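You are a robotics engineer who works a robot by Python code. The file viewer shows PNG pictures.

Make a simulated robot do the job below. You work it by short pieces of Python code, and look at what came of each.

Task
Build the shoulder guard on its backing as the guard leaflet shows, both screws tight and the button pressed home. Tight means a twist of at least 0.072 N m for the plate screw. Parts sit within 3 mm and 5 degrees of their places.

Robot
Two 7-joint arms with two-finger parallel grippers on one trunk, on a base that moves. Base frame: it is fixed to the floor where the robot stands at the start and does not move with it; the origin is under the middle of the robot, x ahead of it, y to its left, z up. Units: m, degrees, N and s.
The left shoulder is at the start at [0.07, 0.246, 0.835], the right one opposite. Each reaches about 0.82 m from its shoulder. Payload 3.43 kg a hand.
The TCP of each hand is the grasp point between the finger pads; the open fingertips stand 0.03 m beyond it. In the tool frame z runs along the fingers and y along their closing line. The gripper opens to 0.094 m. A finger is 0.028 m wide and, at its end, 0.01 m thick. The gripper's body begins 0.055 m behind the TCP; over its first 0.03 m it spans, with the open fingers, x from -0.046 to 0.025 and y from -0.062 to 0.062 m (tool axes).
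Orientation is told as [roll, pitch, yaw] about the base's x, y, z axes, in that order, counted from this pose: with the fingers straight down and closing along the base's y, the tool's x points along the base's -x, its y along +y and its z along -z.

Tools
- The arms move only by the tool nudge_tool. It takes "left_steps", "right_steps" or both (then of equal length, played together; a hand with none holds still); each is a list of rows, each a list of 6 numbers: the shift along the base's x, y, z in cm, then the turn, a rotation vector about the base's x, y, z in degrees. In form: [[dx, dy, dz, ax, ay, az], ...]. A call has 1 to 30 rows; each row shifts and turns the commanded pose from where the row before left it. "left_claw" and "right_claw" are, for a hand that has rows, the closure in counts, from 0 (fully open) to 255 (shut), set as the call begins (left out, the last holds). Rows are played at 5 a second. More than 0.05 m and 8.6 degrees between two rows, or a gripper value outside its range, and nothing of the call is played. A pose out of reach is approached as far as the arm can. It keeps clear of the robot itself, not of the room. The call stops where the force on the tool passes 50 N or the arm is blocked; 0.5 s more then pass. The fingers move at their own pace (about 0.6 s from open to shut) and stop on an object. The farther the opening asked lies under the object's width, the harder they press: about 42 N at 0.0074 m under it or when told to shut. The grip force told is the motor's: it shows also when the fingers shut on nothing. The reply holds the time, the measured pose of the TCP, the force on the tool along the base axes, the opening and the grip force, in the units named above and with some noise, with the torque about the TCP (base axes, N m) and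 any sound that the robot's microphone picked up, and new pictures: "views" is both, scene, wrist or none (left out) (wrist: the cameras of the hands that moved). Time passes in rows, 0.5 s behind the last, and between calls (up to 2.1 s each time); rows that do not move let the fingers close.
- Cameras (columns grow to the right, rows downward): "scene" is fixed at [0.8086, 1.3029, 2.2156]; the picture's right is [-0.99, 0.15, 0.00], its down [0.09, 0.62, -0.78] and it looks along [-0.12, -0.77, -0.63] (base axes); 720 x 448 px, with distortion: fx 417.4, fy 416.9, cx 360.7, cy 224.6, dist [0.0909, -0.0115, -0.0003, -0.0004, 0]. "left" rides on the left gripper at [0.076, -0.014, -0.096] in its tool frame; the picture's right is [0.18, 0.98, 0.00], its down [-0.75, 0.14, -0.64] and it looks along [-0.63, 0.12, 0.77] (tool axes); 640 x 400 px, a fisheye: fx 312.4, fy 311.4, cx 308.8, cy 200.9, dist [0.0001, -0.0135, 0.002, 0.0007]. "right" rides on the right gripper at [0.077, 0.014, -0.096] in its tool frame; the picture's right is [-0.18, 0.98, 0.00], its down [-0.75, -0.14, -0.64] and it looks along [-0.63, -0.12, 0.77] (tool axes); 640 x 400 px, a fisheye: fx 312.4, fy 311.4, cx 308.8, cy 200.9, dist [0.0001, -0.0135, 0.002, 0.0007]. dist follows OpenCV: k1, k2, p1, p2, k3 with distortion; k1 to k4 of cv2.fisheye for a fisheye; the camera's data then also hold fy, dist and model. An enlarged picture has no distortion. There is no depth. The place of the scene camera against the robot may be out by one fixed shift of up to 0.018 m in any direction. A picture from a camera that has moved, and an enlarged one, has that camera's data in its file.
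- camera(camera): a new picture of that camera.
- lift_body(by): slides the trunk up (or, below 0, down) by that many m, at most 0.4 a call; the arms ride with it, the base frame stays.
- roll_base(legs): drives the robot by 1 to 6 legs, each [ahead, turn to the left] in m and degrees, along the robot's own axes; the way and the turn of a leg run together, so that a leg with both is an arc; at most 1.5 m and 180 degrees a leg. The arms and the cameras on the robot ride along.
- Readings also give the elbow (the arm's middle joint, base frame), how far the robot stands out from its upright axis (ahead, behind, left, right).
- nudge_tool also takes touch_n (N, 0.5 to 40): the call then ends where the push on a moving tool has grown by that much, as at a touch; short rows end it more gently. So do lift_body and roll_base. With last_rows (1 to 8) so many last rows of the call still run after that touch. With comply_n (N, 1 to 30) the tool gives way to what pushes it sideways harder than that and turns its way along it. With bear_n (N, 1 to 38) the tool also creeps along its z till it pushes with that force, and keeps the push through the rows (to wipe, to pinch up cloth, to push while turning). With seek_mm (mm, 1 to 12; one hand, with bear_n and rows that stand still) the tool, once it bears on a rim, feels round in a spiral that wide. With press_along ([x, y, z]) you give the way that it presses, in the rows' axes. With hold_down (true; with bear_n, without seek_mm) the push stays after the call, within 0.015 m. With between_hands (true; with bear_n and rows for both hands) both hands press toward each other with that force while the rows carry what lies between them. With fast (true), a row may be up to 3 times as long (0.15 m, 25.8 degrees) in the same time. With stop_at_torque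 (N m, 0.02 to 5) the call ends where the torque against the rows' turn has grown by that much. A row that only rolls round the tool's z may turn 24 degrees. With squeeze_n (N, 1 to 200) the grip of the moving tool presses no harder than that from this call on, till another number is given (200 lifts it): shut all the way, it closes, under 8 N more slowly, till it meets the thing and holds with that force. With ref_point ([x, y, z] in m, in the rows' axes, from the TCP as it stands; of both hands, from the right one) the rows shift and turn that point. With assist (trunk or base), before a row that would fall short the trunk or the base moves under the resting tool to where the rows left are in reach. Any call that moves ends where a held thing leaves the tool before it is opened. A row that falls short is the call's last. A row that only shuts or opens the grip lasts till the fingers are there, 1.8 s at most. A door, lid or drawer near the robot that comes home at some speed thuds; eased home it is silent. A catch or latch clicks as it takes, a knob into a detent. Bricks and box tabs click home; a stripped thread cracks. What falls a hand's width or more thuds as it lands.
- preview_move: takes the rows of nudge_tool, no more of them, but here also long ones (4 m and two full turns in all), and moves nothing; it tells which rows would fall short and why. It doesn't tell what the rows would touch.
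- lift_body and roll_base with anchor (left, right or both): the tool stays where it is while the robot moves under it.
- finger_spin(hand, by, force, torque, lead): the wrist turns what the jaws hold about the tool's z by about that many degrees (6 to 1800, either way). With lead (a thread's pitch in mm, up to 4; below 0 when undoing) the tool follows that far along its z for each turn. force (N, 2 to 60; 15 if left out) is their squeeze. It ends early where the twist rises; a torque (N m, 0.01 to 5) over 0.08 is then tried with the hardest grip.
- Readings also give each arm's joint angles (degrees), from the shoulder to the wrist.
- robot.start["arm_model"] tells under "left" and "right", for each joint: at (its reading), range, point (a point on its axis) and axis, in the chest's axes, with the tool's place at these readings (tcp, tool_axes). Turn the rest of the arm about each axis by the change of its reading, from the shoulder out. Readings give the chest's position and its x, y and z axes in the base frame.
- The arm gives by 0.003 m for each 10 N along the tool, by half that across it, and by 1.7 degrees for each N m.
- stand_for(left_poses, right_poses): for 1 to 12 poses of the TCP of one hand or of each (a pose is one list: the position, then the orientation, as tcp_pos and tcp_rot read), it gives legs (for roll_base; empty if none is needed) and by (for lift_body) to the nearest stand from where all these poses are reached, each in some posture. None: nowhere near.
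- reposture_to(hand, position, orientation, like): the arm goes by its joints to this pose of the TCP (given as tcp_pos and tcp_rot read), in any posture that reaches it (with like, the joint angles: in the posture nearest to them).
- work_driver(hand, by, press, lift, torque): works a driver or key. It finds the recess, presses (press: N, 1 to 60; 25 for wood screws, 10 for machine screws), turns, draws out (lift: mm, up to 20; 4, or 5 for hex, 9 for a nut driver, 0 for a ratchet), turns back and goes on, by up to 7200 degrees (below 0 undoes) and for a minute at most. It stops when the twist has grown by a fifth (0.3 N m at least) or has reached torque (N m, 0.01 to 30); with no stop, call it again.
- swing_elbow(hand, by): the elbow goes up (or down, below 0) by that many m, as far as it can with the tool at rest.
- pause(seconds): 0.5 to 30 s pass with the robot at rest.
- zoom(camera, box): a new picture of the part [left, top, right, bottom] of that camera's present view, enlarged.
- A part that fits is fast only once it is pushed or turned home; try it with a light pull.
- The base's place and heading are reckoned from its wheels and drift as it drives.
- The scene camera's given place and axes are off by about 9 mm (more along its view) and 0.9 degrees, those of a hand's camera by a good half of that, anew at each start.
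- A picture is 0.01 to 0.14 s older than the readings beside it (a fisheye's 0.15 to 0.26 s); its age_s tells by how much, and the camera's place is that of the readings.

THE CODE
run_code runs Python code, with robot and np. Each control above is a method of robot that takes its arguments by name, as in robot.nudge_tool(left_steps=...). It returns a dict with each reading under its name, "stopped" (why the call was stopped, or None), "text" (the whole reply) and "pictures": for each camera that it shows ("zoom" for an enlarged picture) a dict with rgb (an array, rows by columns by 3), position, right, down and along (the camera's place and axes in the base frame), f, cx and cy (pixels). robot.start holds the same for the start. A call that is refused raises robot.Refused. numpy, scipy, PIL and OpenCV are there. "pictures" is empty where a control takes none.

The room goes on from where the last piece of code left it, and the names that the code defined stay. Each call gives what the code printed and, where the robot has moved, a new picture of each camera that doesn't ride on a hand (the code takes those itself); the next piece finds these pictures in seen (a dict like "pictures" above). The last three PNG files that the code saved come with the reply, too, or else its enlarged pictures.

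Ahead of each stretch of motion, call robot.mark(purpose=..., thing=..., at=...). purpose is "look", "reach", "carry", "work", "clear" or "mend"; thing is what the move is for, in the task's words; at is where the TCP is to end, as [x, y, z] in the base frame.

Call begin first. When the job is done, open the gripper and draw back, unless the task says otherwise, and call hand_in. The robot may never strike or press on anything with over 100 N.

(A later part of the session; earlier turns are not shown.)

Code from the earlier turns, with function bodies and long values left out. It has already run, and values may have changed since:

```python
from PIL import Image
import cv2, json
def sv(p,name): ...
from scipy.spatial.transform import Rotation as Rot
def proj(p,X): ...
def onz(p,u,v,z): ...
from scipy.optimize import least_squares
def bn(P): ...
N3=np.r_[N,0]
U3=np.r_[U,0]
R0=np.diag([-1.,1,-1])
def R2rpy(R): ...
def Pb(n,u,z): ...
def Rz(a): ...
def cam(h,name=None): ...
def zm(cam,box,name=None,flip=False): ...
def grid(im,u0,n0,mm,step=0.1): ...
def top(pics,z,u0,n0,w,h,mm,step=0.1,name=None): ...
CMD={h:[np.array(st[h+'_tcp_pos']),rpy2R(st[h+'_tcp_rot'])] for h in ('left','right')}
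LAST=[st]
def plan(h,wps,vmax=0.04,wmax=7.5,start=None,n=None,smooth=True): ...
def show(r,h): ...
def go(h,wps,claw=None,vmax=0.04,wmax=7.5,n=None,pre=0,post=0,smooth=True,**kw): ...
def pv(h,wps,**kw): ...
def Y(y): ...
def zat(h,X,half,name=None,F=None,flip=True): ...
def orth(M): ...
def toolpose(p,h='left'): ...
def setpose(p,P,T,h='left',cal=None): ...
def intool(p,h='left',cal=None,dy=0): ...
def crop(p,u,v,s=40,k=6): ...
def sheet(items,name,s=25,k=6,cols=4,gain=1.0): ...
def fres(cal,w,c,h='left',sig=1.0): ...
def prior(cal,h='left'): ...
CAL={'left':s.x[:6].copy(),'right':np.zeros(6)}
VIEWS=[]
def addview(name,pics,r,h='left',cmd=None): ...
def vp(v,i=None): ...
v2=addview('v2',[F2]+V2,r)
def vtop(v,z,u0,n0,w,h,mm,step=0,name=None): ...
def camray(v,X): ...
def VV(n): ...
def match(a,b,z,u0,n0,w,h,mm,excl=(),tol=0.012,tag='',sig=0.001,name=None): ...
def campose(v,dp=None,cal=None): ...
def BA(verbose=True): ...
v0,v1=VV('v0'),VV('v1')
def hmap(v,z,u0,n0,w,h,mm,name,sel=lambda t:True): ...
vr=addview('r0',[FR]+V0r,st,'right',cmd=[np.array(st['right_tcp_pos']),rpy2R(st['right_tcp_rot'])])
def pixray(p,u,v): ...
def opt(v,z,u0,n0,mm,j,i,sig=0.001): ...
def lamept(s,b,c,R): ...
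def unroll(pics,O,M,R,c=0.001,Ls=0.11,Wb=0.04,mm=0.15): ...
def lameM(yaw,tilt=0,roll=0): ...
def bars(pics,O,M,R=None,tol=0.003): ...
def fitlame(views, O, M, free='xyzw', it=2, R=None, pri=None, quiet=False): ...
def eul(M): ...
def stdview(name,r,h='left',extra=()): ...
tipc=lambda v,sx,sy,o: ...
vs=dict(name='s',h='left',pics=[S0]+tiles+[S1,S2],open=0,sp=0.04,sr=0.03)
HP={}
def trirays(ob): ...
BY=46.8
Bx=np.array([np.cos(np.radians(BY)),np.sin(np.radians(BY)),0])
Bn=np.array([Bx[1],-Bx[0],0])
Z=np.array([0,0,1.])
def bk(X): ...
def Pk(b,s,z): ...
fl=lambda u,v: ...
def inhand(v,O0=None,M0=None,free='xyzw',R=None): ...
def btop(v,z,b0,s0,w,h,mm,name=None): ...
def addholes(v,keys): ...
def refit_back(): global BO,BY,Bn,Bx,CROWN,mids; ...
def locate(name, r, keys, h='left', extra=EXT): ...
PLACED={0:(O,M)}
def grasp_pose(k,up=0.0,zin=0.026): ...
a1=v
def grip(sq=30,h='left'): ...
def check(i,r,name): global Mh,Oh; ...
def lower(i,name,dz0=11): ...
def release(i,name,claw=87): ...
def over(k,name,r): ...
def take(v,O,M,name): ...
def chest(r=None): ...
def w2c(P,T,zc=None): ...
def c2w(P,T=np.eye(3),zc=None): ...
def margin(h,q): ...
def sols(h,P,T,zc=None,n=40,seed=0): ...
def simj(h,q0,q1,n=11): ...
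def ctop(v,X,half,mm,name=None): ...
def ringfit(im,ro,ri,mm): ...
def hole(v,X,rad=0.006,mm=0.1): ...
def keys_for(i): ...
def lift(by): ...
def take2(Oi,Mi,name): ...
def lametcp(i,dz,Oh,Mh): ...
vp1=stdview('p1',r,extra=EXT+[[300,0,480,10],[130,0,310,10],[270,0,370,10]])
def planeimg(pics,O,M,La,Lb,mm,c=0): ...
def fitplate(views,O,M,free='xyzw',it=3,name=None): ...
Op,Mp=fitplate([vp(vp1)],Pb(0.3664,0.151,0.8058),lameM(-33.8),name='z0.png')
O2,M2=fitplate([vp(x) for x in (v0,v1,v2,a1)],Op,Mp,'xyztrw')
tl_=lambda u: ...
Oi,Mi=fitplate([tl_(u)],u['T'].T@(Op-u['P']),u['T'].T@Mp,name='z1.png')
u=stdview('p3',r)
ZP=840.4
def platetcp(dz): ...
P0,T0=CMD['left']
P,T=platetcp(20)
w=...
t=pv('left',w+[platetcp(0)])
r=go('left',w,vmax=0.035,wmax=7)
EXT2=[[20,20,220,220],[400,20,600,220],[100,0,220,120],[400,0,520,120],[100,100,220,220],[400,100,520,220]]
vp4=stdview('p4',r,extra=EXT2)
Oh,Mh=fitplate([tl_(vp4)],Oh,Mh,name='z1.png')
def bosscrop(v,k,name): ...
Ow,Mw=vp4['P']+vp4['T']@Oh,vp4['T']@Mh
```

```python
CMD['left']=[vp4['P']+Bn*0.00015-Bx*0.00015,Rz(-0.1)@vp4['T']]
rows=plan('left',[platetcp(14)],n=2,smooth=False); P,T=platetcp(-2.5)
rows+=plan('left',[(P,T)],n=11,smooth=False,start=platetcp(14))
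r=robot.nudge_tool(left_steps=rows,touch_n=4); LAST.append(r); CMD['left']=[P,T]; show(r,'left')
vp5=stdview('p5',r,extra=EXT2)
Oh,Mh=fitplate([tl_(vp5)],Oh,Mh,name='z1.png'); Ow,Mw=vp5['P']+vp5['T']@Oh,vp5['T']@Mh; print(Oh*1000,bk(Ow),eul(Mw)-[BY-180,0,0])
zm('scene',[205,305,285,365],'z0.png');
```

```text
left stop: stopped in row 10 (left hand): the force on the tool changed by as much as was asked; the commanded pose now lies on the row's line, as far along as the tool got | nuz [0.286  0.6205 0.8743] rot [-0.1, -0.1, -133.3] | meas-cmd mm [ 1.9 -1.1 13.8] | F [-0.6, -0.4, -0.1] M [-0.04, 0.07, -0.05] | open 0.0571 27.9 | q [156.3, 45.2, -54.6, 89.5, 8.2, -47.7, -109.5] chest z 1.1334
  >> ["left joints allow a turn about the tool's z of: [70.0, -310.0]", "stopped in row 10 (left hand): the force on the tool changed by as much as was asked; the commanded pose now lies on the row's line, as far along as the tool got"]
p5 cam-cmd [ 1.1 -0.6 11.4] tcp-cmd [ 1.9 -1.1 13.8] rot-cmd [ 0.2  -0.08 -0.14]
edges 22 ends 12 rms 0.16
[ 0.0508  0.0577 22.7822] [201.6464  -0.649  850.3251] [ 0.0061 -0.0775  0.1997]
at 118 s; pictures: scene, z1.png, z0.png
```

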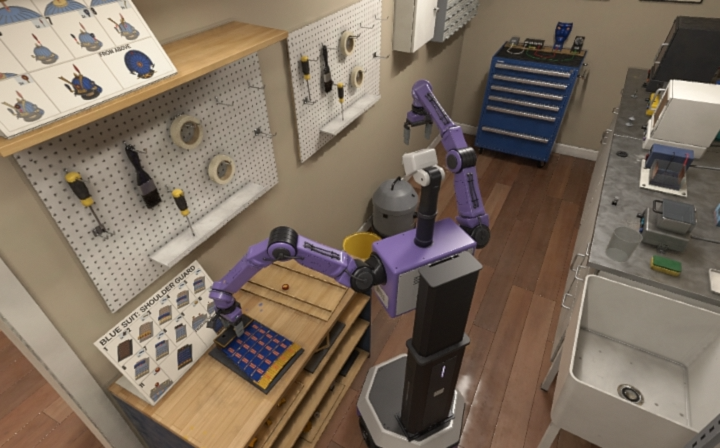

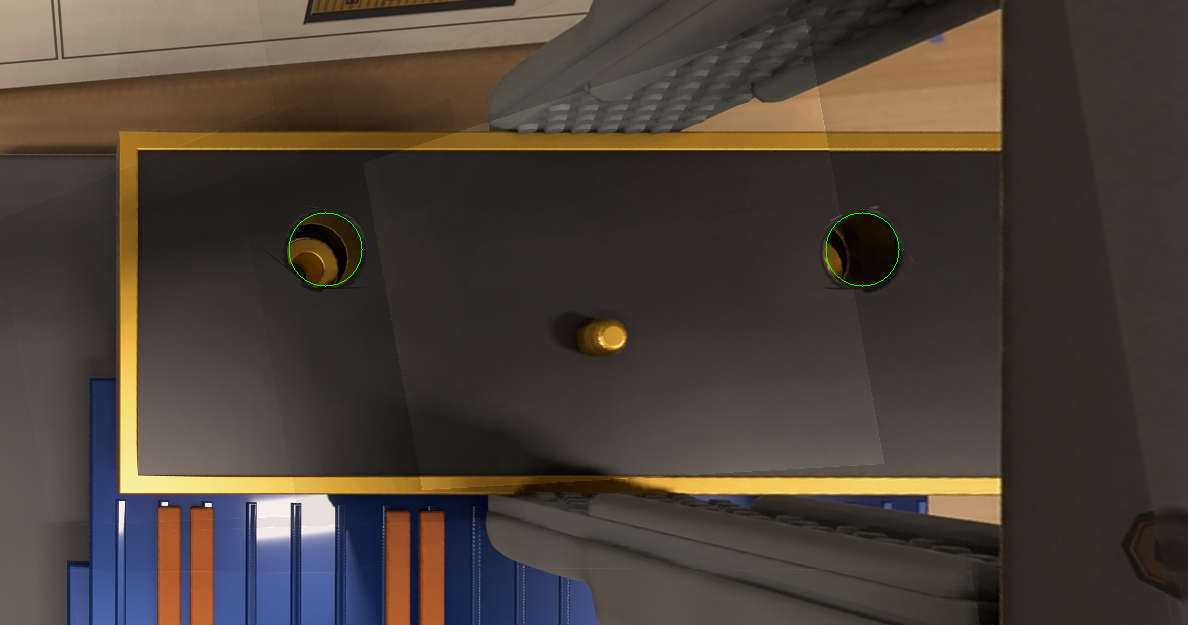

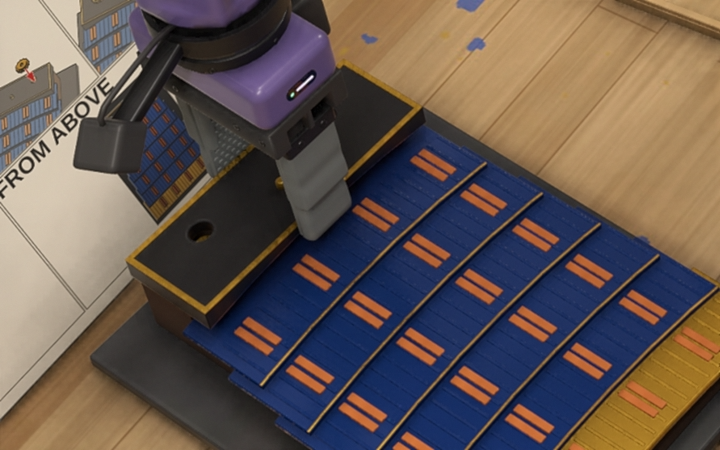

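```python
vp5['pics'].append(zat('left',HP['L',6]['X'],0.012)); bosscrop(vp5,'L','z0.png')
for i in (5,4):
    O4,M4=fitlame([vp(vp5)],*PLACED[i],'xyw',it=2); print(i,'seen from here',bk(O4)-bk(PLACED[i][0]),eul(M4)-eul(PLACED[i][1]))
```

```text
bars 4 rms 0.97 sd [0.08 0.17 3.43]
5 seen from here [-0.4558  0.2532  0.    ] [-0.0655  0.      0.    ]
bars 6 rms 1.88 sd [0.09 0.1  3.01]
4 seen from here [-0.718  -0.1662  0.    ] [0.4549 0.     0.    ]
at 118 s; pictures: z0.png
```

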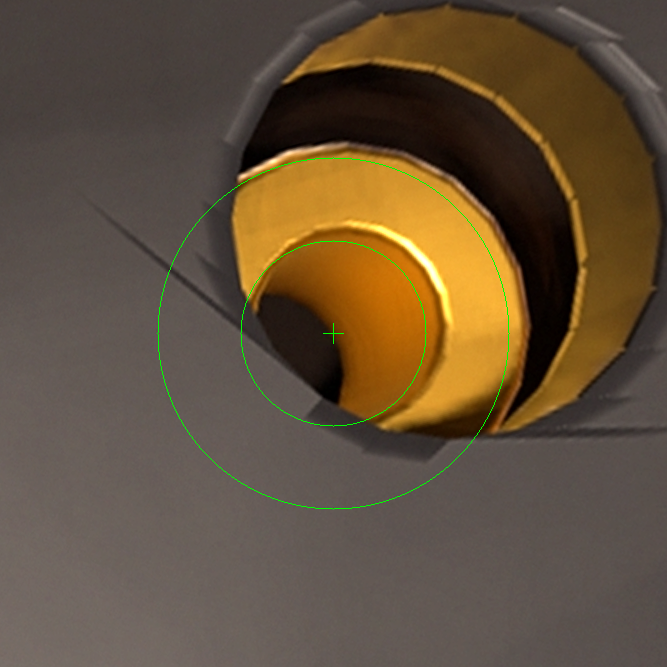

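```python
d=(-Bn*1.5+Bx*0.65)/10
rows=[[d[0],d[1],0.05,0,0,0],[0.]*6]+[[0,0,-0.15,0,0,0]]*9
r=robot.nudge_tool(left_steps=[[float(x) for x in w] for w in rows],touch_n=4); LAST.append(r); CMD['left']=list(platetcp(0)); show(r,'left')
vp6=stdview('p6',r,extra=EXT2)
Oh,Mh=fitplate([tl_(vp6)],Oh,Mh,name='z1.png'); Ow,Mw=vp6['P']+vp6['T']@Oh,vp6['T']@Mh; print(Oh*1000,bk(Ow),eul(Mw)-[BY-180,0,0])
vp6['pics'].append(zat('left',HP['L',6]['X'],0.012)); bosscrop(vp6,'L','z2.png')
zm('scene',[205,305,285,365],'z0.png');
```

```text
left stop: stopped in row 6 (left hand): the force on the tool changed by as much as was asked; the commanded pose now lies on the row's line, as far along as the tool got | nuz [0.2849 0.6225 0.8734] rot [-0.1, -0.2, -133.2] | meas-cmd mm [ 0.9  0.9 10.2] | F [-0.2, -0.1, 0.4] M [-0.06, 0.04, 0.02] | open 0.0571 28.4 | q [156.5, 45.3, -54.8, 89.4, 8.2, -47.8, -109.6] chest z 1.1334
  >> ["left joints allow a turn about the tool's z of: [70.0, -310.0]", "stopped in row 6 (left hand): the force on the tool changed by as much as was asked; the commanded pose now lies on the row's line, as far along as the tool got"]
p6 cam-cmd [1.1 0.8 9. ] tcp-cmd [ 0.9  0.9 10.2] rot-cmd [ 0.13 -0.05  0.07]
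edges 19 ends 11 rms 0.23
[ 0.0459  0.1357 22.6473] [200.9408   1.0162 850.142 ] [ 0.1521 -0.0477  0.131 ]
at 120 s; pictures: scene, z1.png, z2.png, z0.png
```

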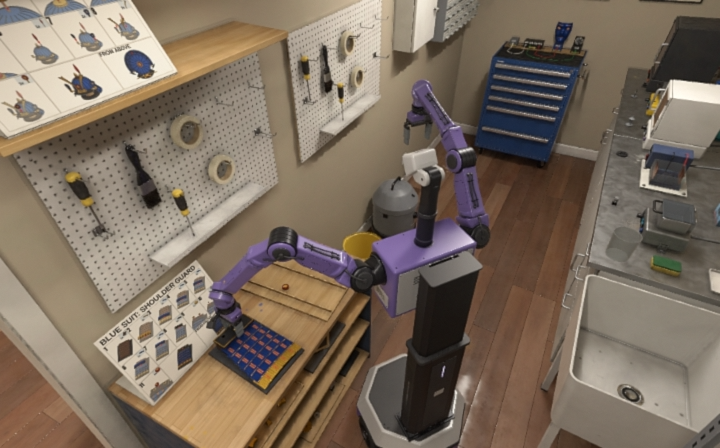

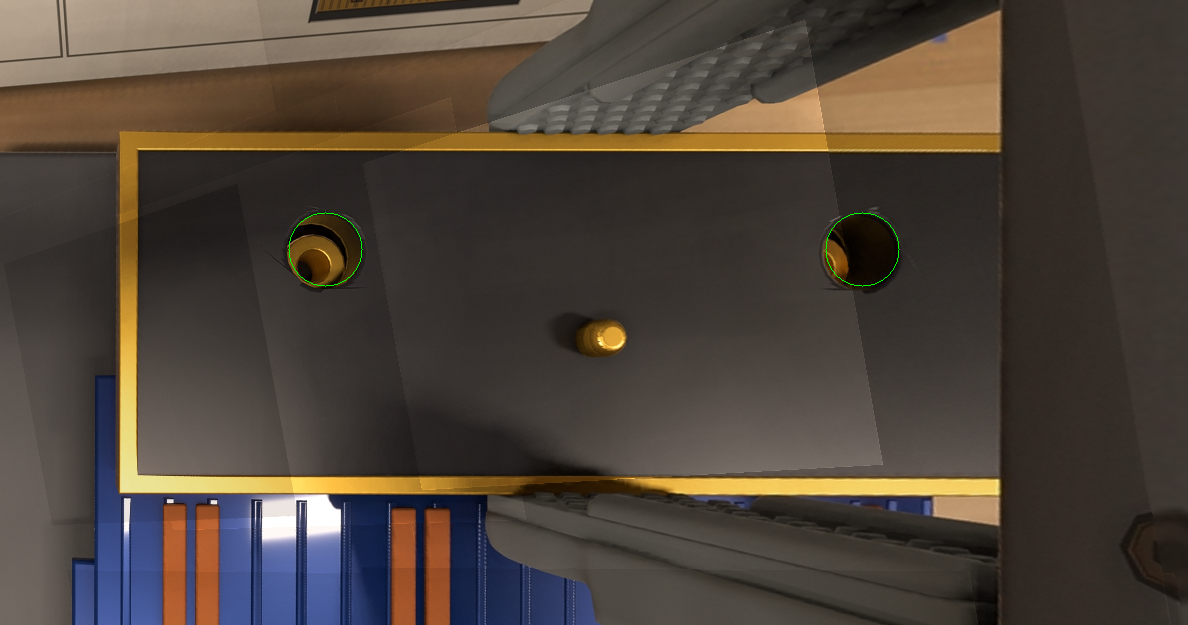

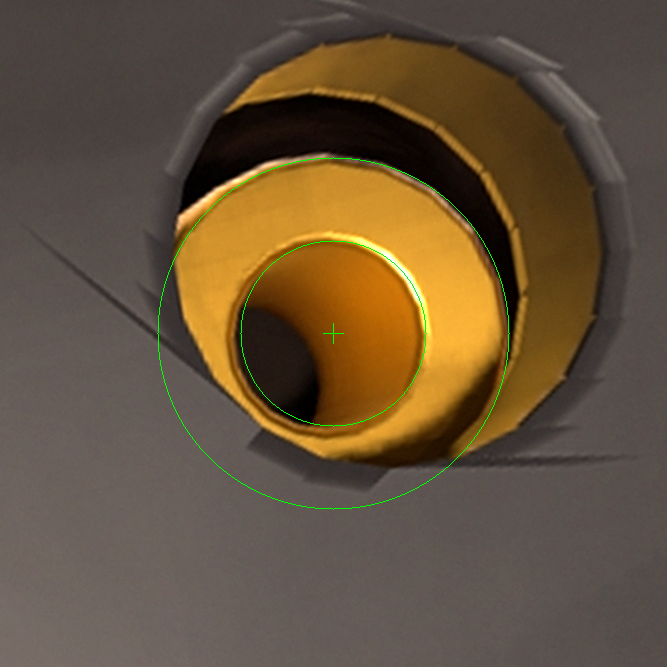

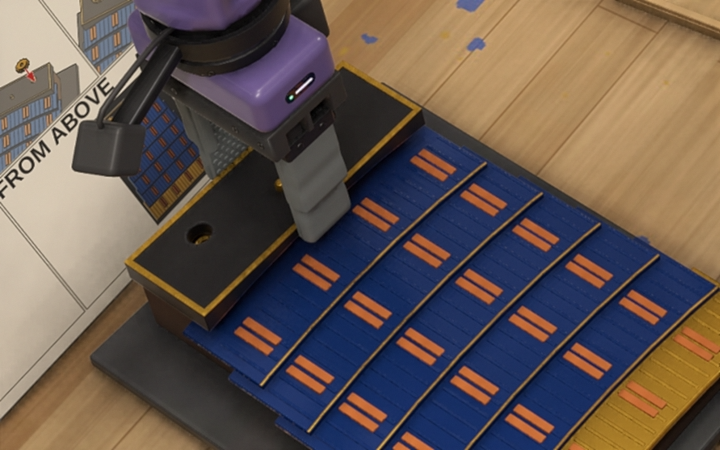

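```python
d=(-Bn*1.3-Bx*0.2)/10
rows=[[d[0],d[1],0.05,0,0,0],[0.]*6]+[[0,0,-0.15,0,0,0]]*9
r=robot.nudge_tool(left_steps=[[float(x) for x in w] for w in rows],touch_n=4.5); LAST.append(r); CMD['left']=list(platetcp(0)); show(r,'left')
vp6=stdview('p7',r,extra=EXT2)
Oh,Mh=fitplate([tl_(vp6)],Oh,Mh,name='z1.png'); Ow,Mw=vp6['P']+vp6['T']@Oh,vp6['T']@Mh; print(Oh*1000,bk(Ow),eul(Mw)-[BY-180,0,0])
vp6['pics'].append(zat('left',HP['L',6]['X'],0.012)); bosscrop(vp6,'L','z2.png')
zm('scene',[205,305,285,365],'z0.png');
```

```text
left stop: stopped in row 11 (left hand): the force on the tool changed by as much as was asked; the commanded pose now lies on the row's line, as far along as the tool got | nuz [0.2841 0.6228 0.8626] rot [0.2, 0.0, -133.3] | meas-cmd mm [ 0.1  1.2 -0.4] | F [-0.3, 0.1, 0.1] M [-0.02, 0.02, 0.01] | open 0.0571 28.0 | q [155.8, 46.4, -54.3, 89.5, 7.4, -45.9, -110.1] chest z 1.1334
  >> ["left joints allow a turn about the tool's z of: [70.0, -310.0]", "stopped in row 11 (left hand): the force on the tool changed by as much as was asked; the commanded pose now lies on the row's line, as far along as the tool got"]
p7 cam-cmd [-0.5  0.5 -0. ] tcp-cmd [ 0.1  1.2 -0.4] rot-cmd [ 0.01 -0.34  0.14]
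edges 18 ends 11 rms 0.42
[ 0.0515  0.043  22.7394] [199.7202   0.9035 840.063 ] [-0.0183  0.2401  0.2467]
at 123 s; pictures: scene, z1.png, z2.png, z0.png
```

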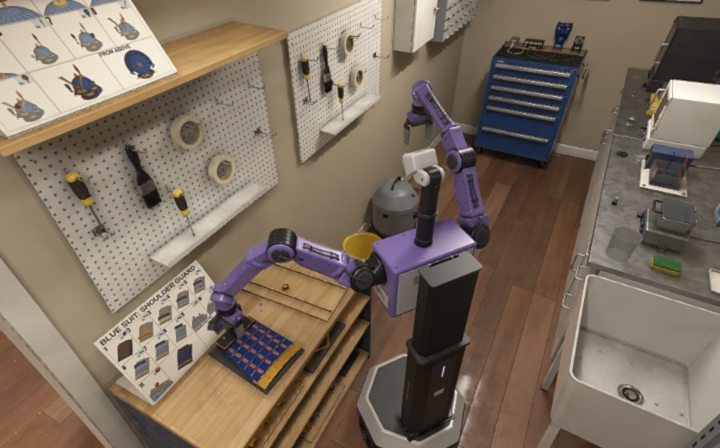

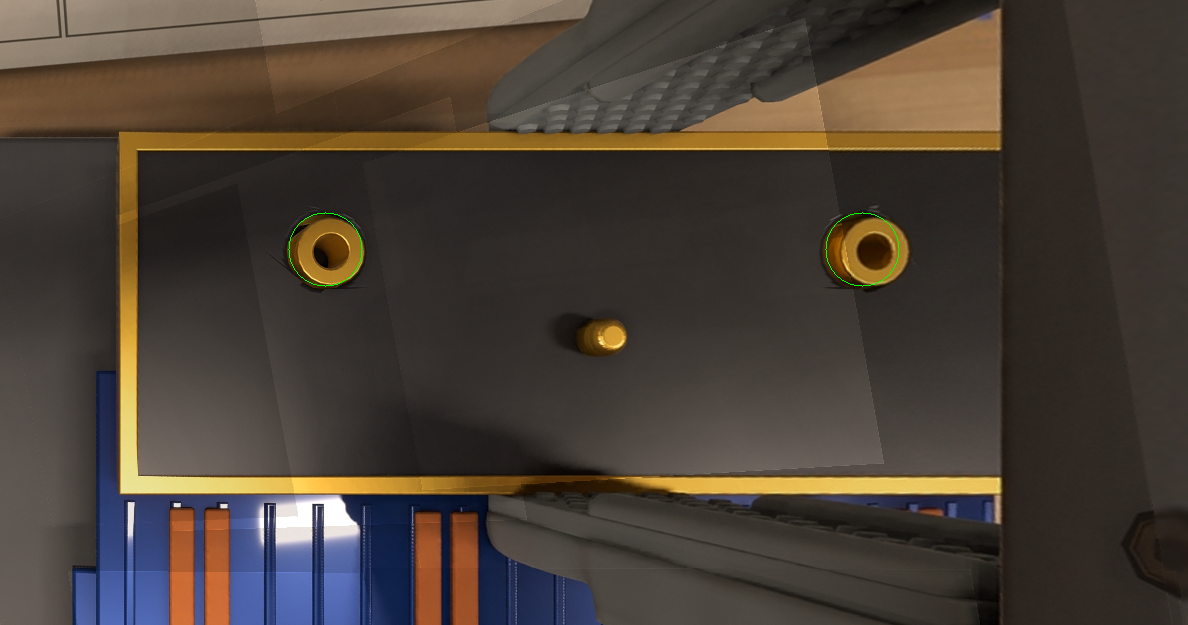

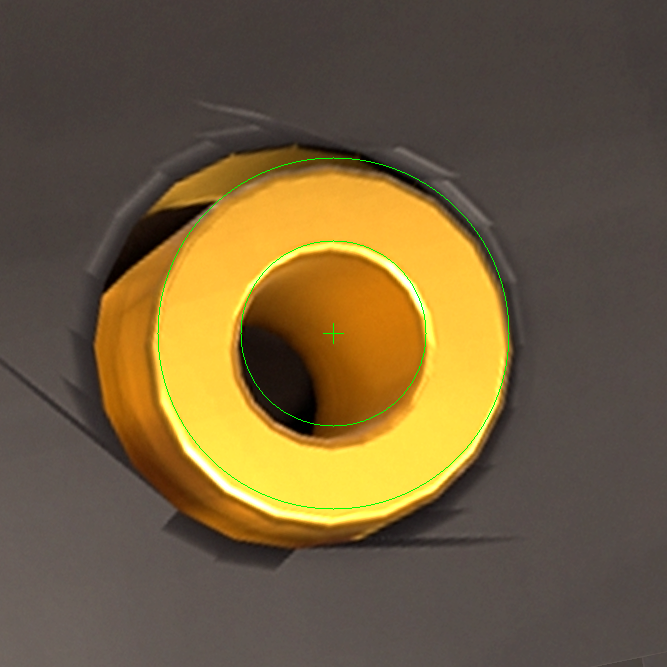

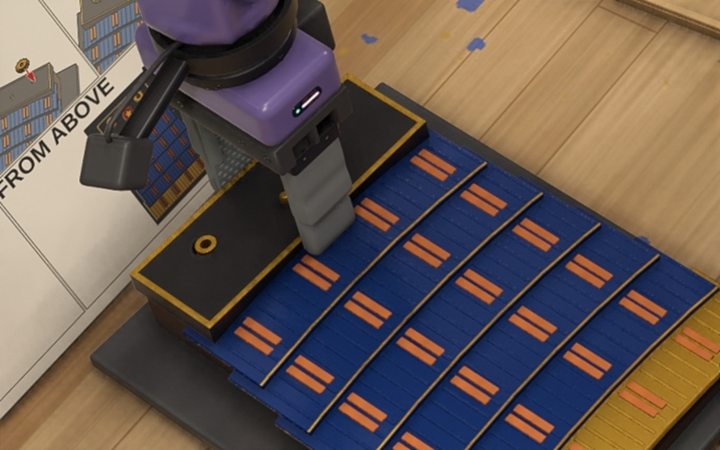

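```python
robot.mark(purpose='clear',thing='black plate',at=list(vp6['P']))
r=robot.nudge_tool(left_steps=[[0,0,0.03,0,0,0],[0.]*6],left_claw=75); LAST.append(r); show(r,'left')
def keys_for(i): return [('L',6),('R',6)]
vp8=locate('p8',r,keys_for(6),extra=EXT2); CMD['left']=[vp8['P'].copy(),vp8['T'].copy()]
Opl,Mpl=fitplate([vp(vp8)],Pk(200,0,839),lameM(BY-180),name='z1.png'); print(bk(Opl),eul(Mpl)-[BY-180,0,0])
zm('scene',[205,305,285,365],'z0.png');
```

```text
left stop: None | nuz [0.2834 0.622  0.8642] rot [0.2, 0.0, -133.4] | meas-cmd mm [-0.5  0.4  1.2] | F [0.7, -0.7, 0.9] M [-0.01, -0.02, -0.01] | open 0.0658 0.1 | q [155.8, 46.2, -54.4, 89.7, 7.4, -45.8, -110.1] chest z 1.1334
  >> ["left joints allow a turn about the tool's z of: [70.0, -310.0]"]
p8 cam-cmd [-1.5  0.6 -1.4] tcp-cmd [-0.5  0.4  1.2] rot-cmd [ 0.03 -0.32  0.07]
2 holes; corr [ 0.17 -1.29 -1.79  0.09 -0.1   0.35] rms 0.2 actual-cmd (bk) [-0.08 -0.45 -1.93]
edges 20 ends 12 rms 0.13
[200.3665   0.0318 837.7493] [0.092 0.    0.   ]
at 124 s; pictures: scene, z1.png, z0.png
```

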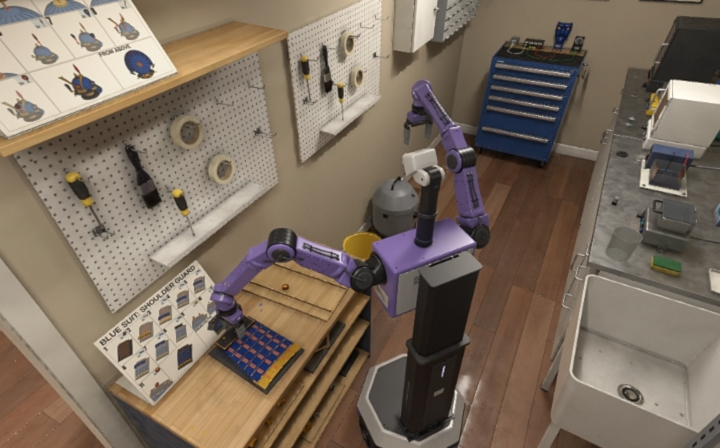

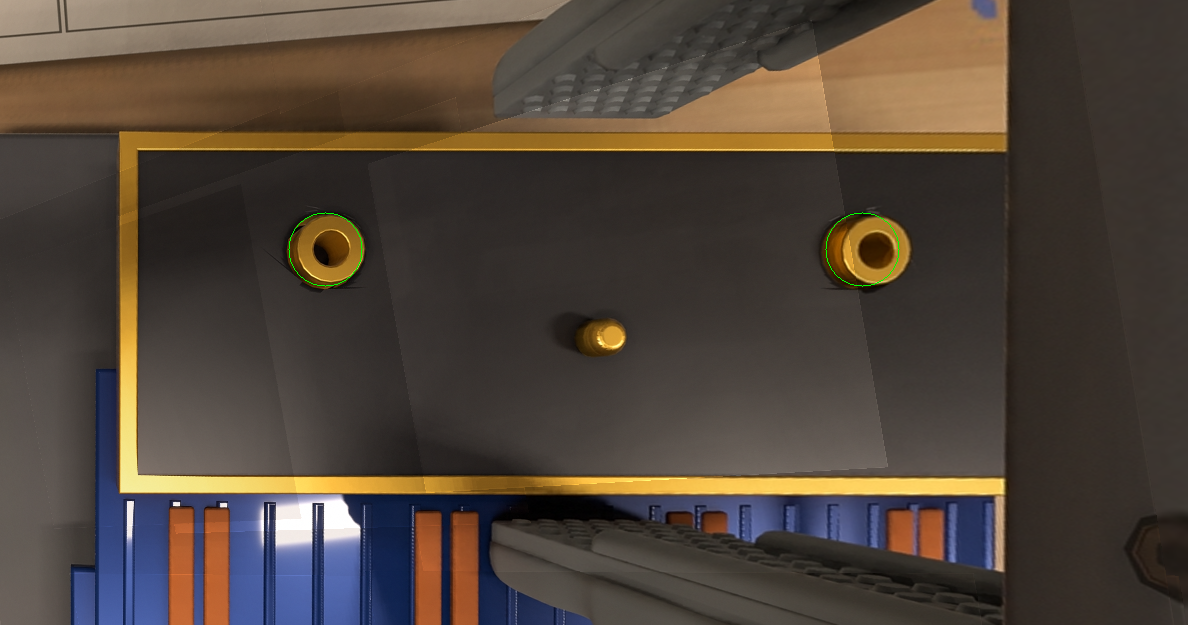

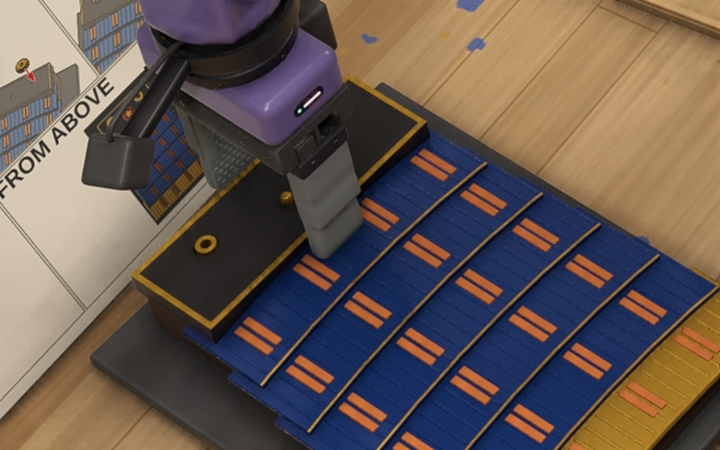

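```python
def ncrop(v,n,u,z,half=0.02,mm=0.1): k=int(half*1000/mm); return vtop(v,z,u+k*mm/1000,n+k*mm/1000,2*k+1,2*k+1,mm)
vv=(v2,a1,vr,vs)
Image.fromarray(np.vstack([np.hstack([ncrop(x,n,u,z,0.02,0.135) for x in vv]) for n,u,z in [(0.2185,0.149,0.789),(0.158,0.1235,0.796),(0.2475,0.1295,0.802),(0.2075,0.128,0.802)]])).save('z0.png')
```

```text
at 124 s; pictures: z0.png
```

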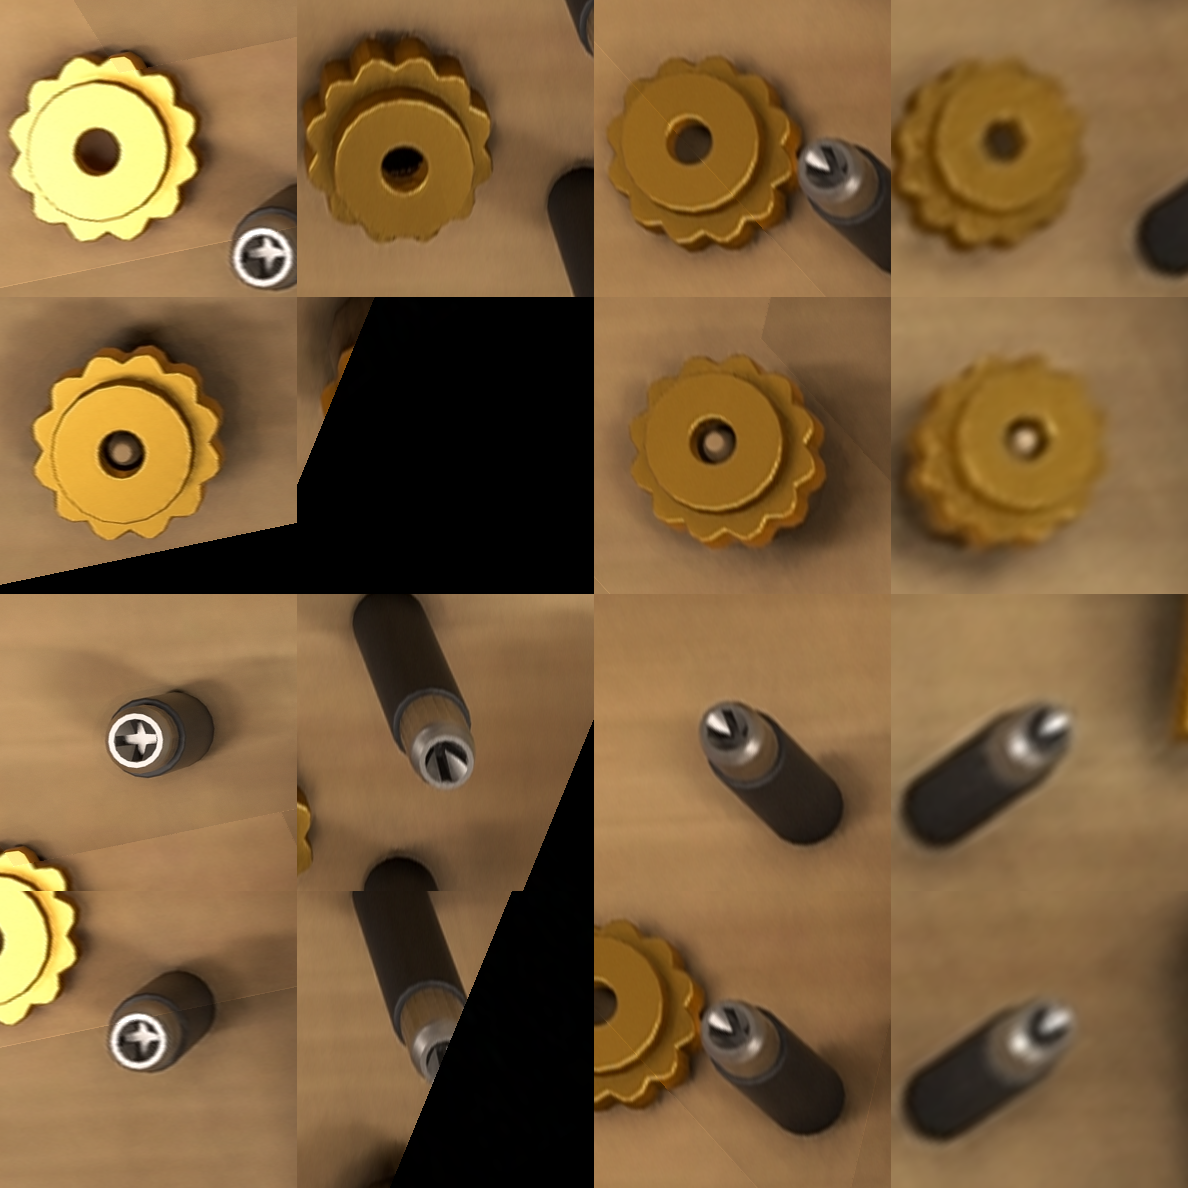

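```python
def tcrop(n,u,z,picks,half=0.02,mm=0.135):
    k=int(half*1000/mm); ob=[opt(x,z,u+k*mm/1000,n+k*mm/1000,mm,j,i) for x,(j,i) in picks]; X=trirays(ob)
    e=[np.linalg.norm(np.cross(X-campose(VV(o[0]))[0],campose(VV(o[0]))[1]@o[1]))*1000 for o in ob]; return X,np.round(e,1)
for nme,a in dict(ros1top=(0.2185,0.149,0.789,[(v2,(96,151)),(a1,(106,169)),(vr,(94,140)),(vs,(112,139))]),
  ros1disc=(0.2185,0.149,0.789,[(v2,(103,148)),(a1,(103,149)),(vr,(105,149))]),
  ros2top=(0.158,0.1235,0.796,[(v2,(122,157)),(vr,(119,143)),(vs,(135,140))]),
  s1top=(0.2475,0.1295,0.802,[(v2,(135,146)),(a1,(151,170)),(vr,(131,130)),(vs,(159,130))]),
  s1sleeve=(0.2475,0.1295,0.802,[(v2,(145,142)),(a1,(135,133)),(vr,(151,155))]),
  s1foot=(0.2475,0.1295,0.802,[(v2,(177,132)),(a1,(91,34)),(vr,(213,213))]),
  s2top=(0.2075,0.128,0.802,[(v2,(137,150)),(vr,(133,131)),(vs,(159,131))])).items():
    X,e=tcrop(*a); print(nme,bn(X),e); globals()[nme]=X
sv(a1['pics'][-2],'z0.png')
```

```text
ros1top [0.2184 0.1552 0.7911] [0.1 0.1 0.3 0.3]
ros1disc [0.2184 0.1551 0.789 ] [0.1 0.1 0.2]
ros2top [0.1578 0.1264 0.7979] [0.1 0.1 0.5]
s1top [0.248  0.1304 0.8049] [0.1 0.1 0.4 0.2]
s1sleeve [0.2479 0.1305 0.8004] [0.2 0.2 0.5]
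s1foot [0.2479 0.1305 0.7872] [0.7 0.6 1. ]
s2top [0.2081 0.1285 0.8049] [0.1 0.3 0.3]
at 124 s; pictures: z0.png
```

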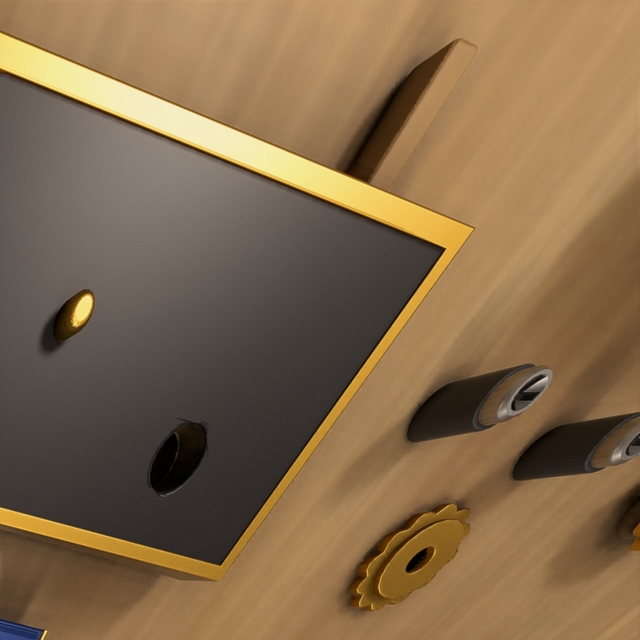

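```python
P0,T0=CMD['left']; TY=Y(-133.2)
robot.mark(purpose='reach',thing='first rosette',at=list(np.r_[ros1top[:2],0.817]))
w1=[(P0+[0,0,0.025],TY),(Pb(0.27,0.54,0.90),TY)]
w2=[(Pb(0.225,0.20,0.875),TY),(np.r_[ros1top[:2],0.86],TY),(np.r_[ros1top[:2],0.842],TY)]
t=pv('left',w1+w2+[(np.r_[ros1top[:2],0.817],TY)]); print(t); assert 'every row' in t
r=go('left',w1,vmax=0.035)
r=go('left',w2,vmax=0.038,claw=168)
SM=[[230,60,390,220],[270,90,350,170],[270,40,350,120],[270,130,350,210]]
vr1=stdview('r1',r,extra=EXT2+SM); sv(vr1['pics'][0],'left.png')
vtop(vr1,0.7911,0.20,0.275,700,700,0.16,name='z0.png');
vtop(vr1,0.795,0.20,0.30,600,900,0.3,name='z1.png');
```

```text
every row is in reach
left stop: None | nuz [0.2683 0.5408 0.9047] rot [-0.3, -0.2, -132.7] | meas-cmd mm [-1.7  0.8  4.7] | F [0.9, 0.2, 0.1] M [0.0, 0.0, -0.01] | open 0.0658 0.0 | q [155.8, 31.0, -50.8, 103.5, 13.5, -44.4, -106.0] chest z 1.1332
  >> ["left joints allow a turn about the tool's z of: [80.0, -310.0]"]
left stop: None | nuz [0.2175 0.1574 0.8431] rot [-0.2, 0.0, -132.8] | meas-cmd mm [-1.   2.1  1.1] | F [-0.1, 0.0, 0.3] M [0.01, 0.02, -0.01] | open 0.0328 0.0 | q [132.1, -5.4, -8.1, 102.8, 28.3, -36.5, -67.2] chest z 1.1338
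  >> ["left joints allow a turn about the tool's z of: [170.0, -90.0]"]
r1 cam-cmd [-1.9  2.8 -0.2] tcp-cmd [-1.   2.1  1.1] rot-cmd [0.17 0.17 0.46]
at 128 s; pictures: scene, left.png, z0.png, z1.png
```

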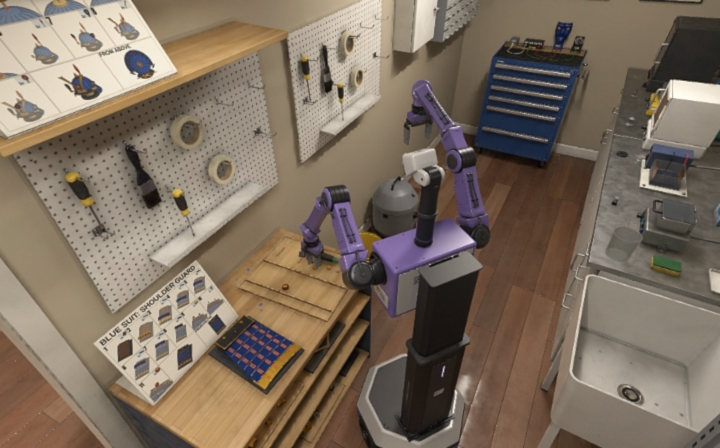

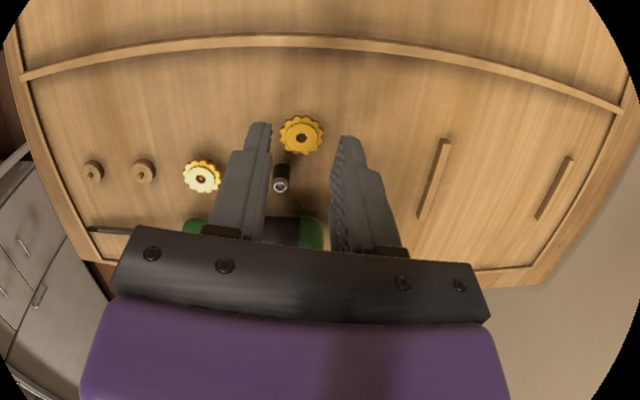

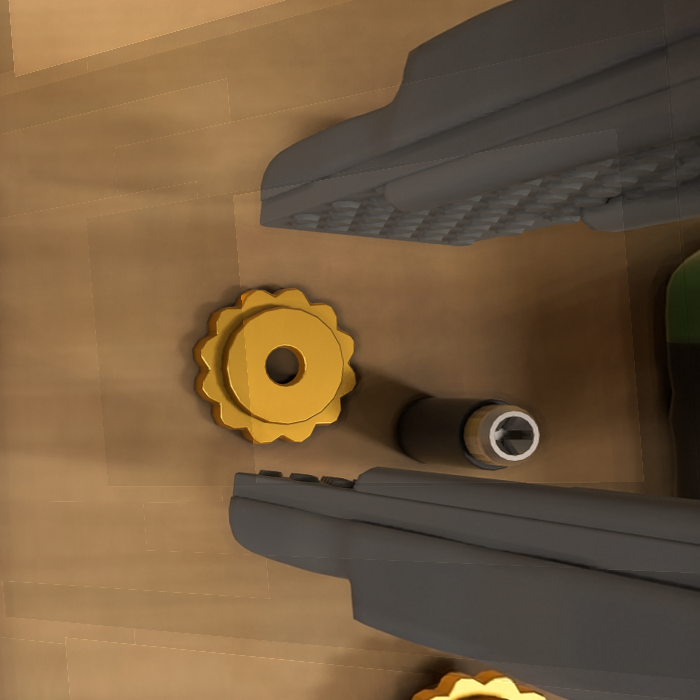

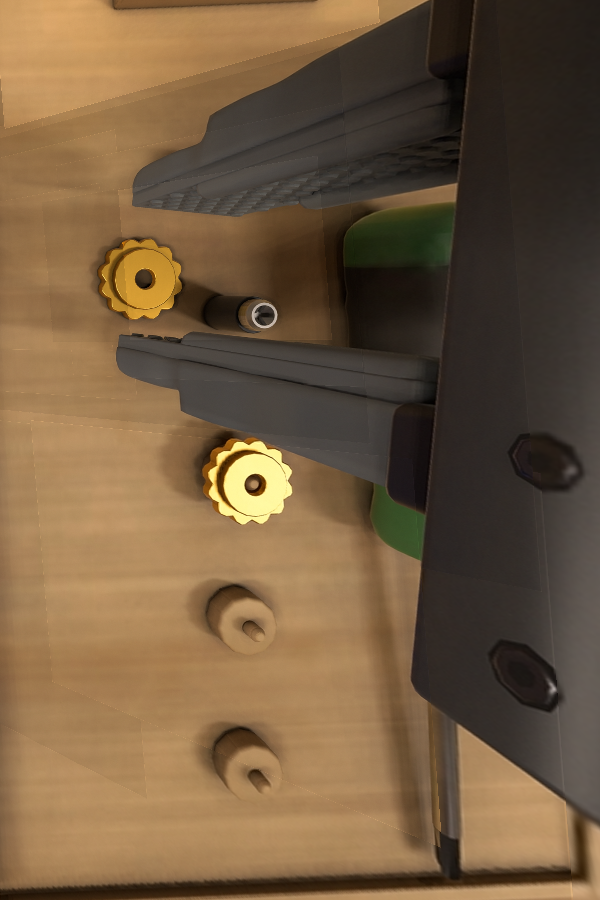

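```python
def circlefit(pics,O,M,rad,mm=0.04,search=0.0008,sector=None,sign=0,it=3):
    # centre of a circle of known radius in the plane (O,M), from radial edges
    for k in range(it):
        im,a,b=planeimg(pics,O,M,rad+0.003,rad+0.003,mm); g=cv2.GaussianBlur(im.astype(np.float32),(0,0),1.5); pts=[]
        sr=search if k==0 else search/2
        rs=np.arange(rad-sr,rad+sr,mm/2000)
        for t in np.radians(np.arange(0,360,6)):
            if sector and not sector(np.degrees(t)): continue
            x=(rs*np.cos(t)-a[0])/(mm/1000); y=(b[0]-rs*np.sin(t))/(mm/1000)
            pr=cv2.remap(g,x[None].astype(np.float32),y[None].astype(np.float32),cv2.INTER_LINEAR)[0]; d=np.gradient(pr,axis=0).sum(1); d=np.abs(d) if sign==0 else d*sign
            j=d.argmax(); pts.append((rs[j]*np.cos(t),rs[j]*np.sin(t)))
        pts=np.array(pts); s=least_squares(lambda x:(np.hypot(pts[:,0]-x[0],pts[:,1]-x[1])-x[2])/0.00005,[0,0,rad],loss='cauchy',x_scale=1e-4)
        O=O+M@[s.x[0],s.x[1],0]
    return O,s.x[2],np.median(np.abs(s.fun))*0.05
MB=np.array([-U3,N3,Z]).T
Xr,rad,e=circlefit(vp(vr1),Pb(0.2166,0.1544,0.7911),MB,0.0093); print(bn(Xr),rad,e)
Xs,rad,e=circlefit(vp(vr1),onz(vp(vr1,0),*proj(vp(vr1,0),Pb(0.2052,0.1178,0.7911))[0],0.8049),MB,0.0036,sign=-1,search=0.0006); print(bn(Xs),bn(s2top),rad,e)
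print(bn(vr1['P']))
CMD['left']=[vr1['P'].copy(),vr1['T'].copy()]
tg=np.r_[Xr[:2],0.8225]
r=go('left',[(tg,TY)],vmax=0.012)
u=stdview('r2',r,extra=SM); VIEWS.pop()
Xi,rad,e=circlefit(vp(u),Xr,MB,0.0093,search=0.002); print(bn(Xi),rad,e,'in tool',u['T'].T@(Xi-u['P'])*1000,bn(u['P'])); sv(u['pics'][-4],'z0.png')
```

```text
[0.2165 0.1544 0.7911] 0.009150763672555809 0.03194626924214566
[0.2059 0.1285 0.8049] [0.2081 0.1285 0.8049] 0.0036134186114916375 0.011609752204987632
[0.217  0.1577 0.8425]
left stop: None | nuz [0.2176 0.1529 0.8236] rot [-0.3, -0.1, -133.3] | meas-cmd mm [ 1.1 -1.5  1.1] | F [-0.1, 0.1, 0.4] M [-0.01, -0.03, -0.01] | open 0.0328 0.0 | q [128.9, -5.3, -7.4, 101.0, 27.8, -34.5, -67.6] chest z 1.1338
  >> ["left joints allow a turn about the tool's z of: [170.0, -90.0]"]
r2 cam-cmd [-0.1 -1.8 -1.1] tcp-cmd [ 1.1 -1.5  1.1] rot-cmd [ 0.13  0.22 -0.08]
[0.2177 0.1548 0.7911] 0.009075948594897033 0.04210024984594753 in tool [ 2.1092  0.5952 31.3795] [0.217  0.1528 0.8225]
at 130 s; pictures: scene, z0.png
```

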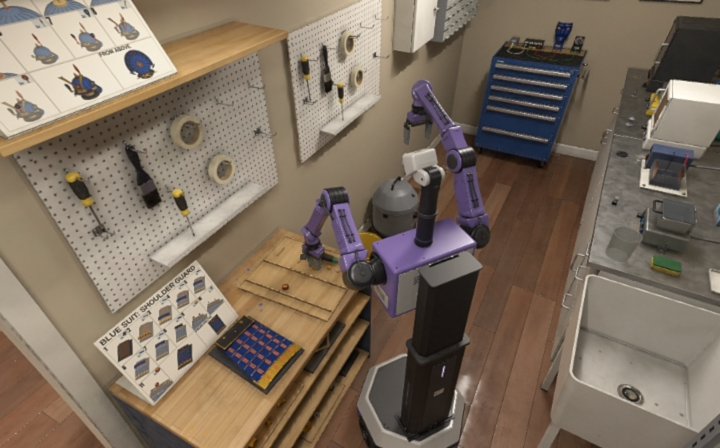

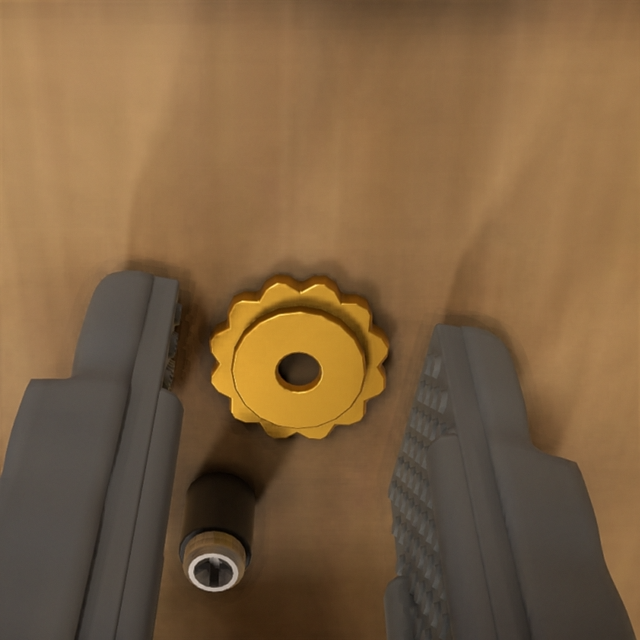

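```python
d=u['T']@np.array([1.6,0.5,0])/10
rows=[[d[0],d[1],-0.2,0,0,0]]+[[0,0,-0.1,0,0,0]]*7+[[0,0,0.04,0,0,0]]
r=robot.nudge_tool(left_steps=[[float(x) for x in w] for w in rows],touch_n=3,last_rows=1); LAST.append(r); CMD['left']=[np.r_[Xi[:2],0.8165],TY]; show(r,'left')
u=stdview('r3',r,extra=SM); VIEWS.pop(); print(bn(u['P']))
r=grip(20)
u=stdview('r4',r,extra=SM); VIEWS.pop(); sv(u['pics'][-4],'z0.png'); sv(u['pics'][-3],'z1.png')
MT=np.diag([1.,-1,-1])
for z in (0.0245,0.0255): print(circlefit(tl_(u),np.array([0.0005,0,z]),MT,0.0091,search=0.002))
```

```text
left stop: stopped in row 9 (left hand): the force on the tool changed by as much as was asked; the commanded pose now lies on the row's line, as far along as the tool got | nuz [0.2178 0.1548 0.8174] rot [-0.2, -0.1, -133.3] | meas-cmd mm [ 0.2 -0.1  0.9] | F [-0.2, 0.1, 1.8] M [0.0, 0.0, 0.01] | open 0.0327 0.1 | q [127.9, -4.9, -7.5, 100.6, 27.4, -33.8, -67.9] chest z 1.1337
  >> ["left joints allow a turn about the tool's z of: [170.0, -100.0]", "stopped in row 9 (left hand): the force on the tool changed by as much as was asked; the commanded pose now lies on the row's line, as far along as the tool got"]
r3 cam-cmd [0.8 1.  1. ] tcp-cmd [ 0.2 -0.1  0.9] rot-cmd [ 0.06  0.2  -0.01]
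[0.2181 0.1553 0.8174]
left stop: None | nuz [0.2176 0.1543 0.8174] rot [-0.2, -0.1, -133.3] | meas-cmd mm [-0.1 -0.5  0.9] | F [-1.0, -0.1, 0.0] M [-0.03, -0.04, 0.03] | open 0.0245 19.8 | q [127.9, -5.0, -7.5, 100.6, 27.4, -33.8, -67.9] chest z 1.1338
  >> ["left joints allow a turn about the tool's z of: [170.0, -100.0]"]
r4 cam-cmd [0.7 0.5 1. ] tcp-cmd [-0.1 -0.5  0.9] rot-cmd [ 0.06  0.19 -0.  ]
(array([ 0.0012, -0.0002,  0.0245]), np.float64(0.00906970789167998), np.float64(0.054427700812825434))
(array([ 0.0006, -0.0001,  0.0255]), np.float64(0.009140315573820182), np.float64(0.055489342641175554))
at 133 s; pictures: scene, z0.png, z1.png
```

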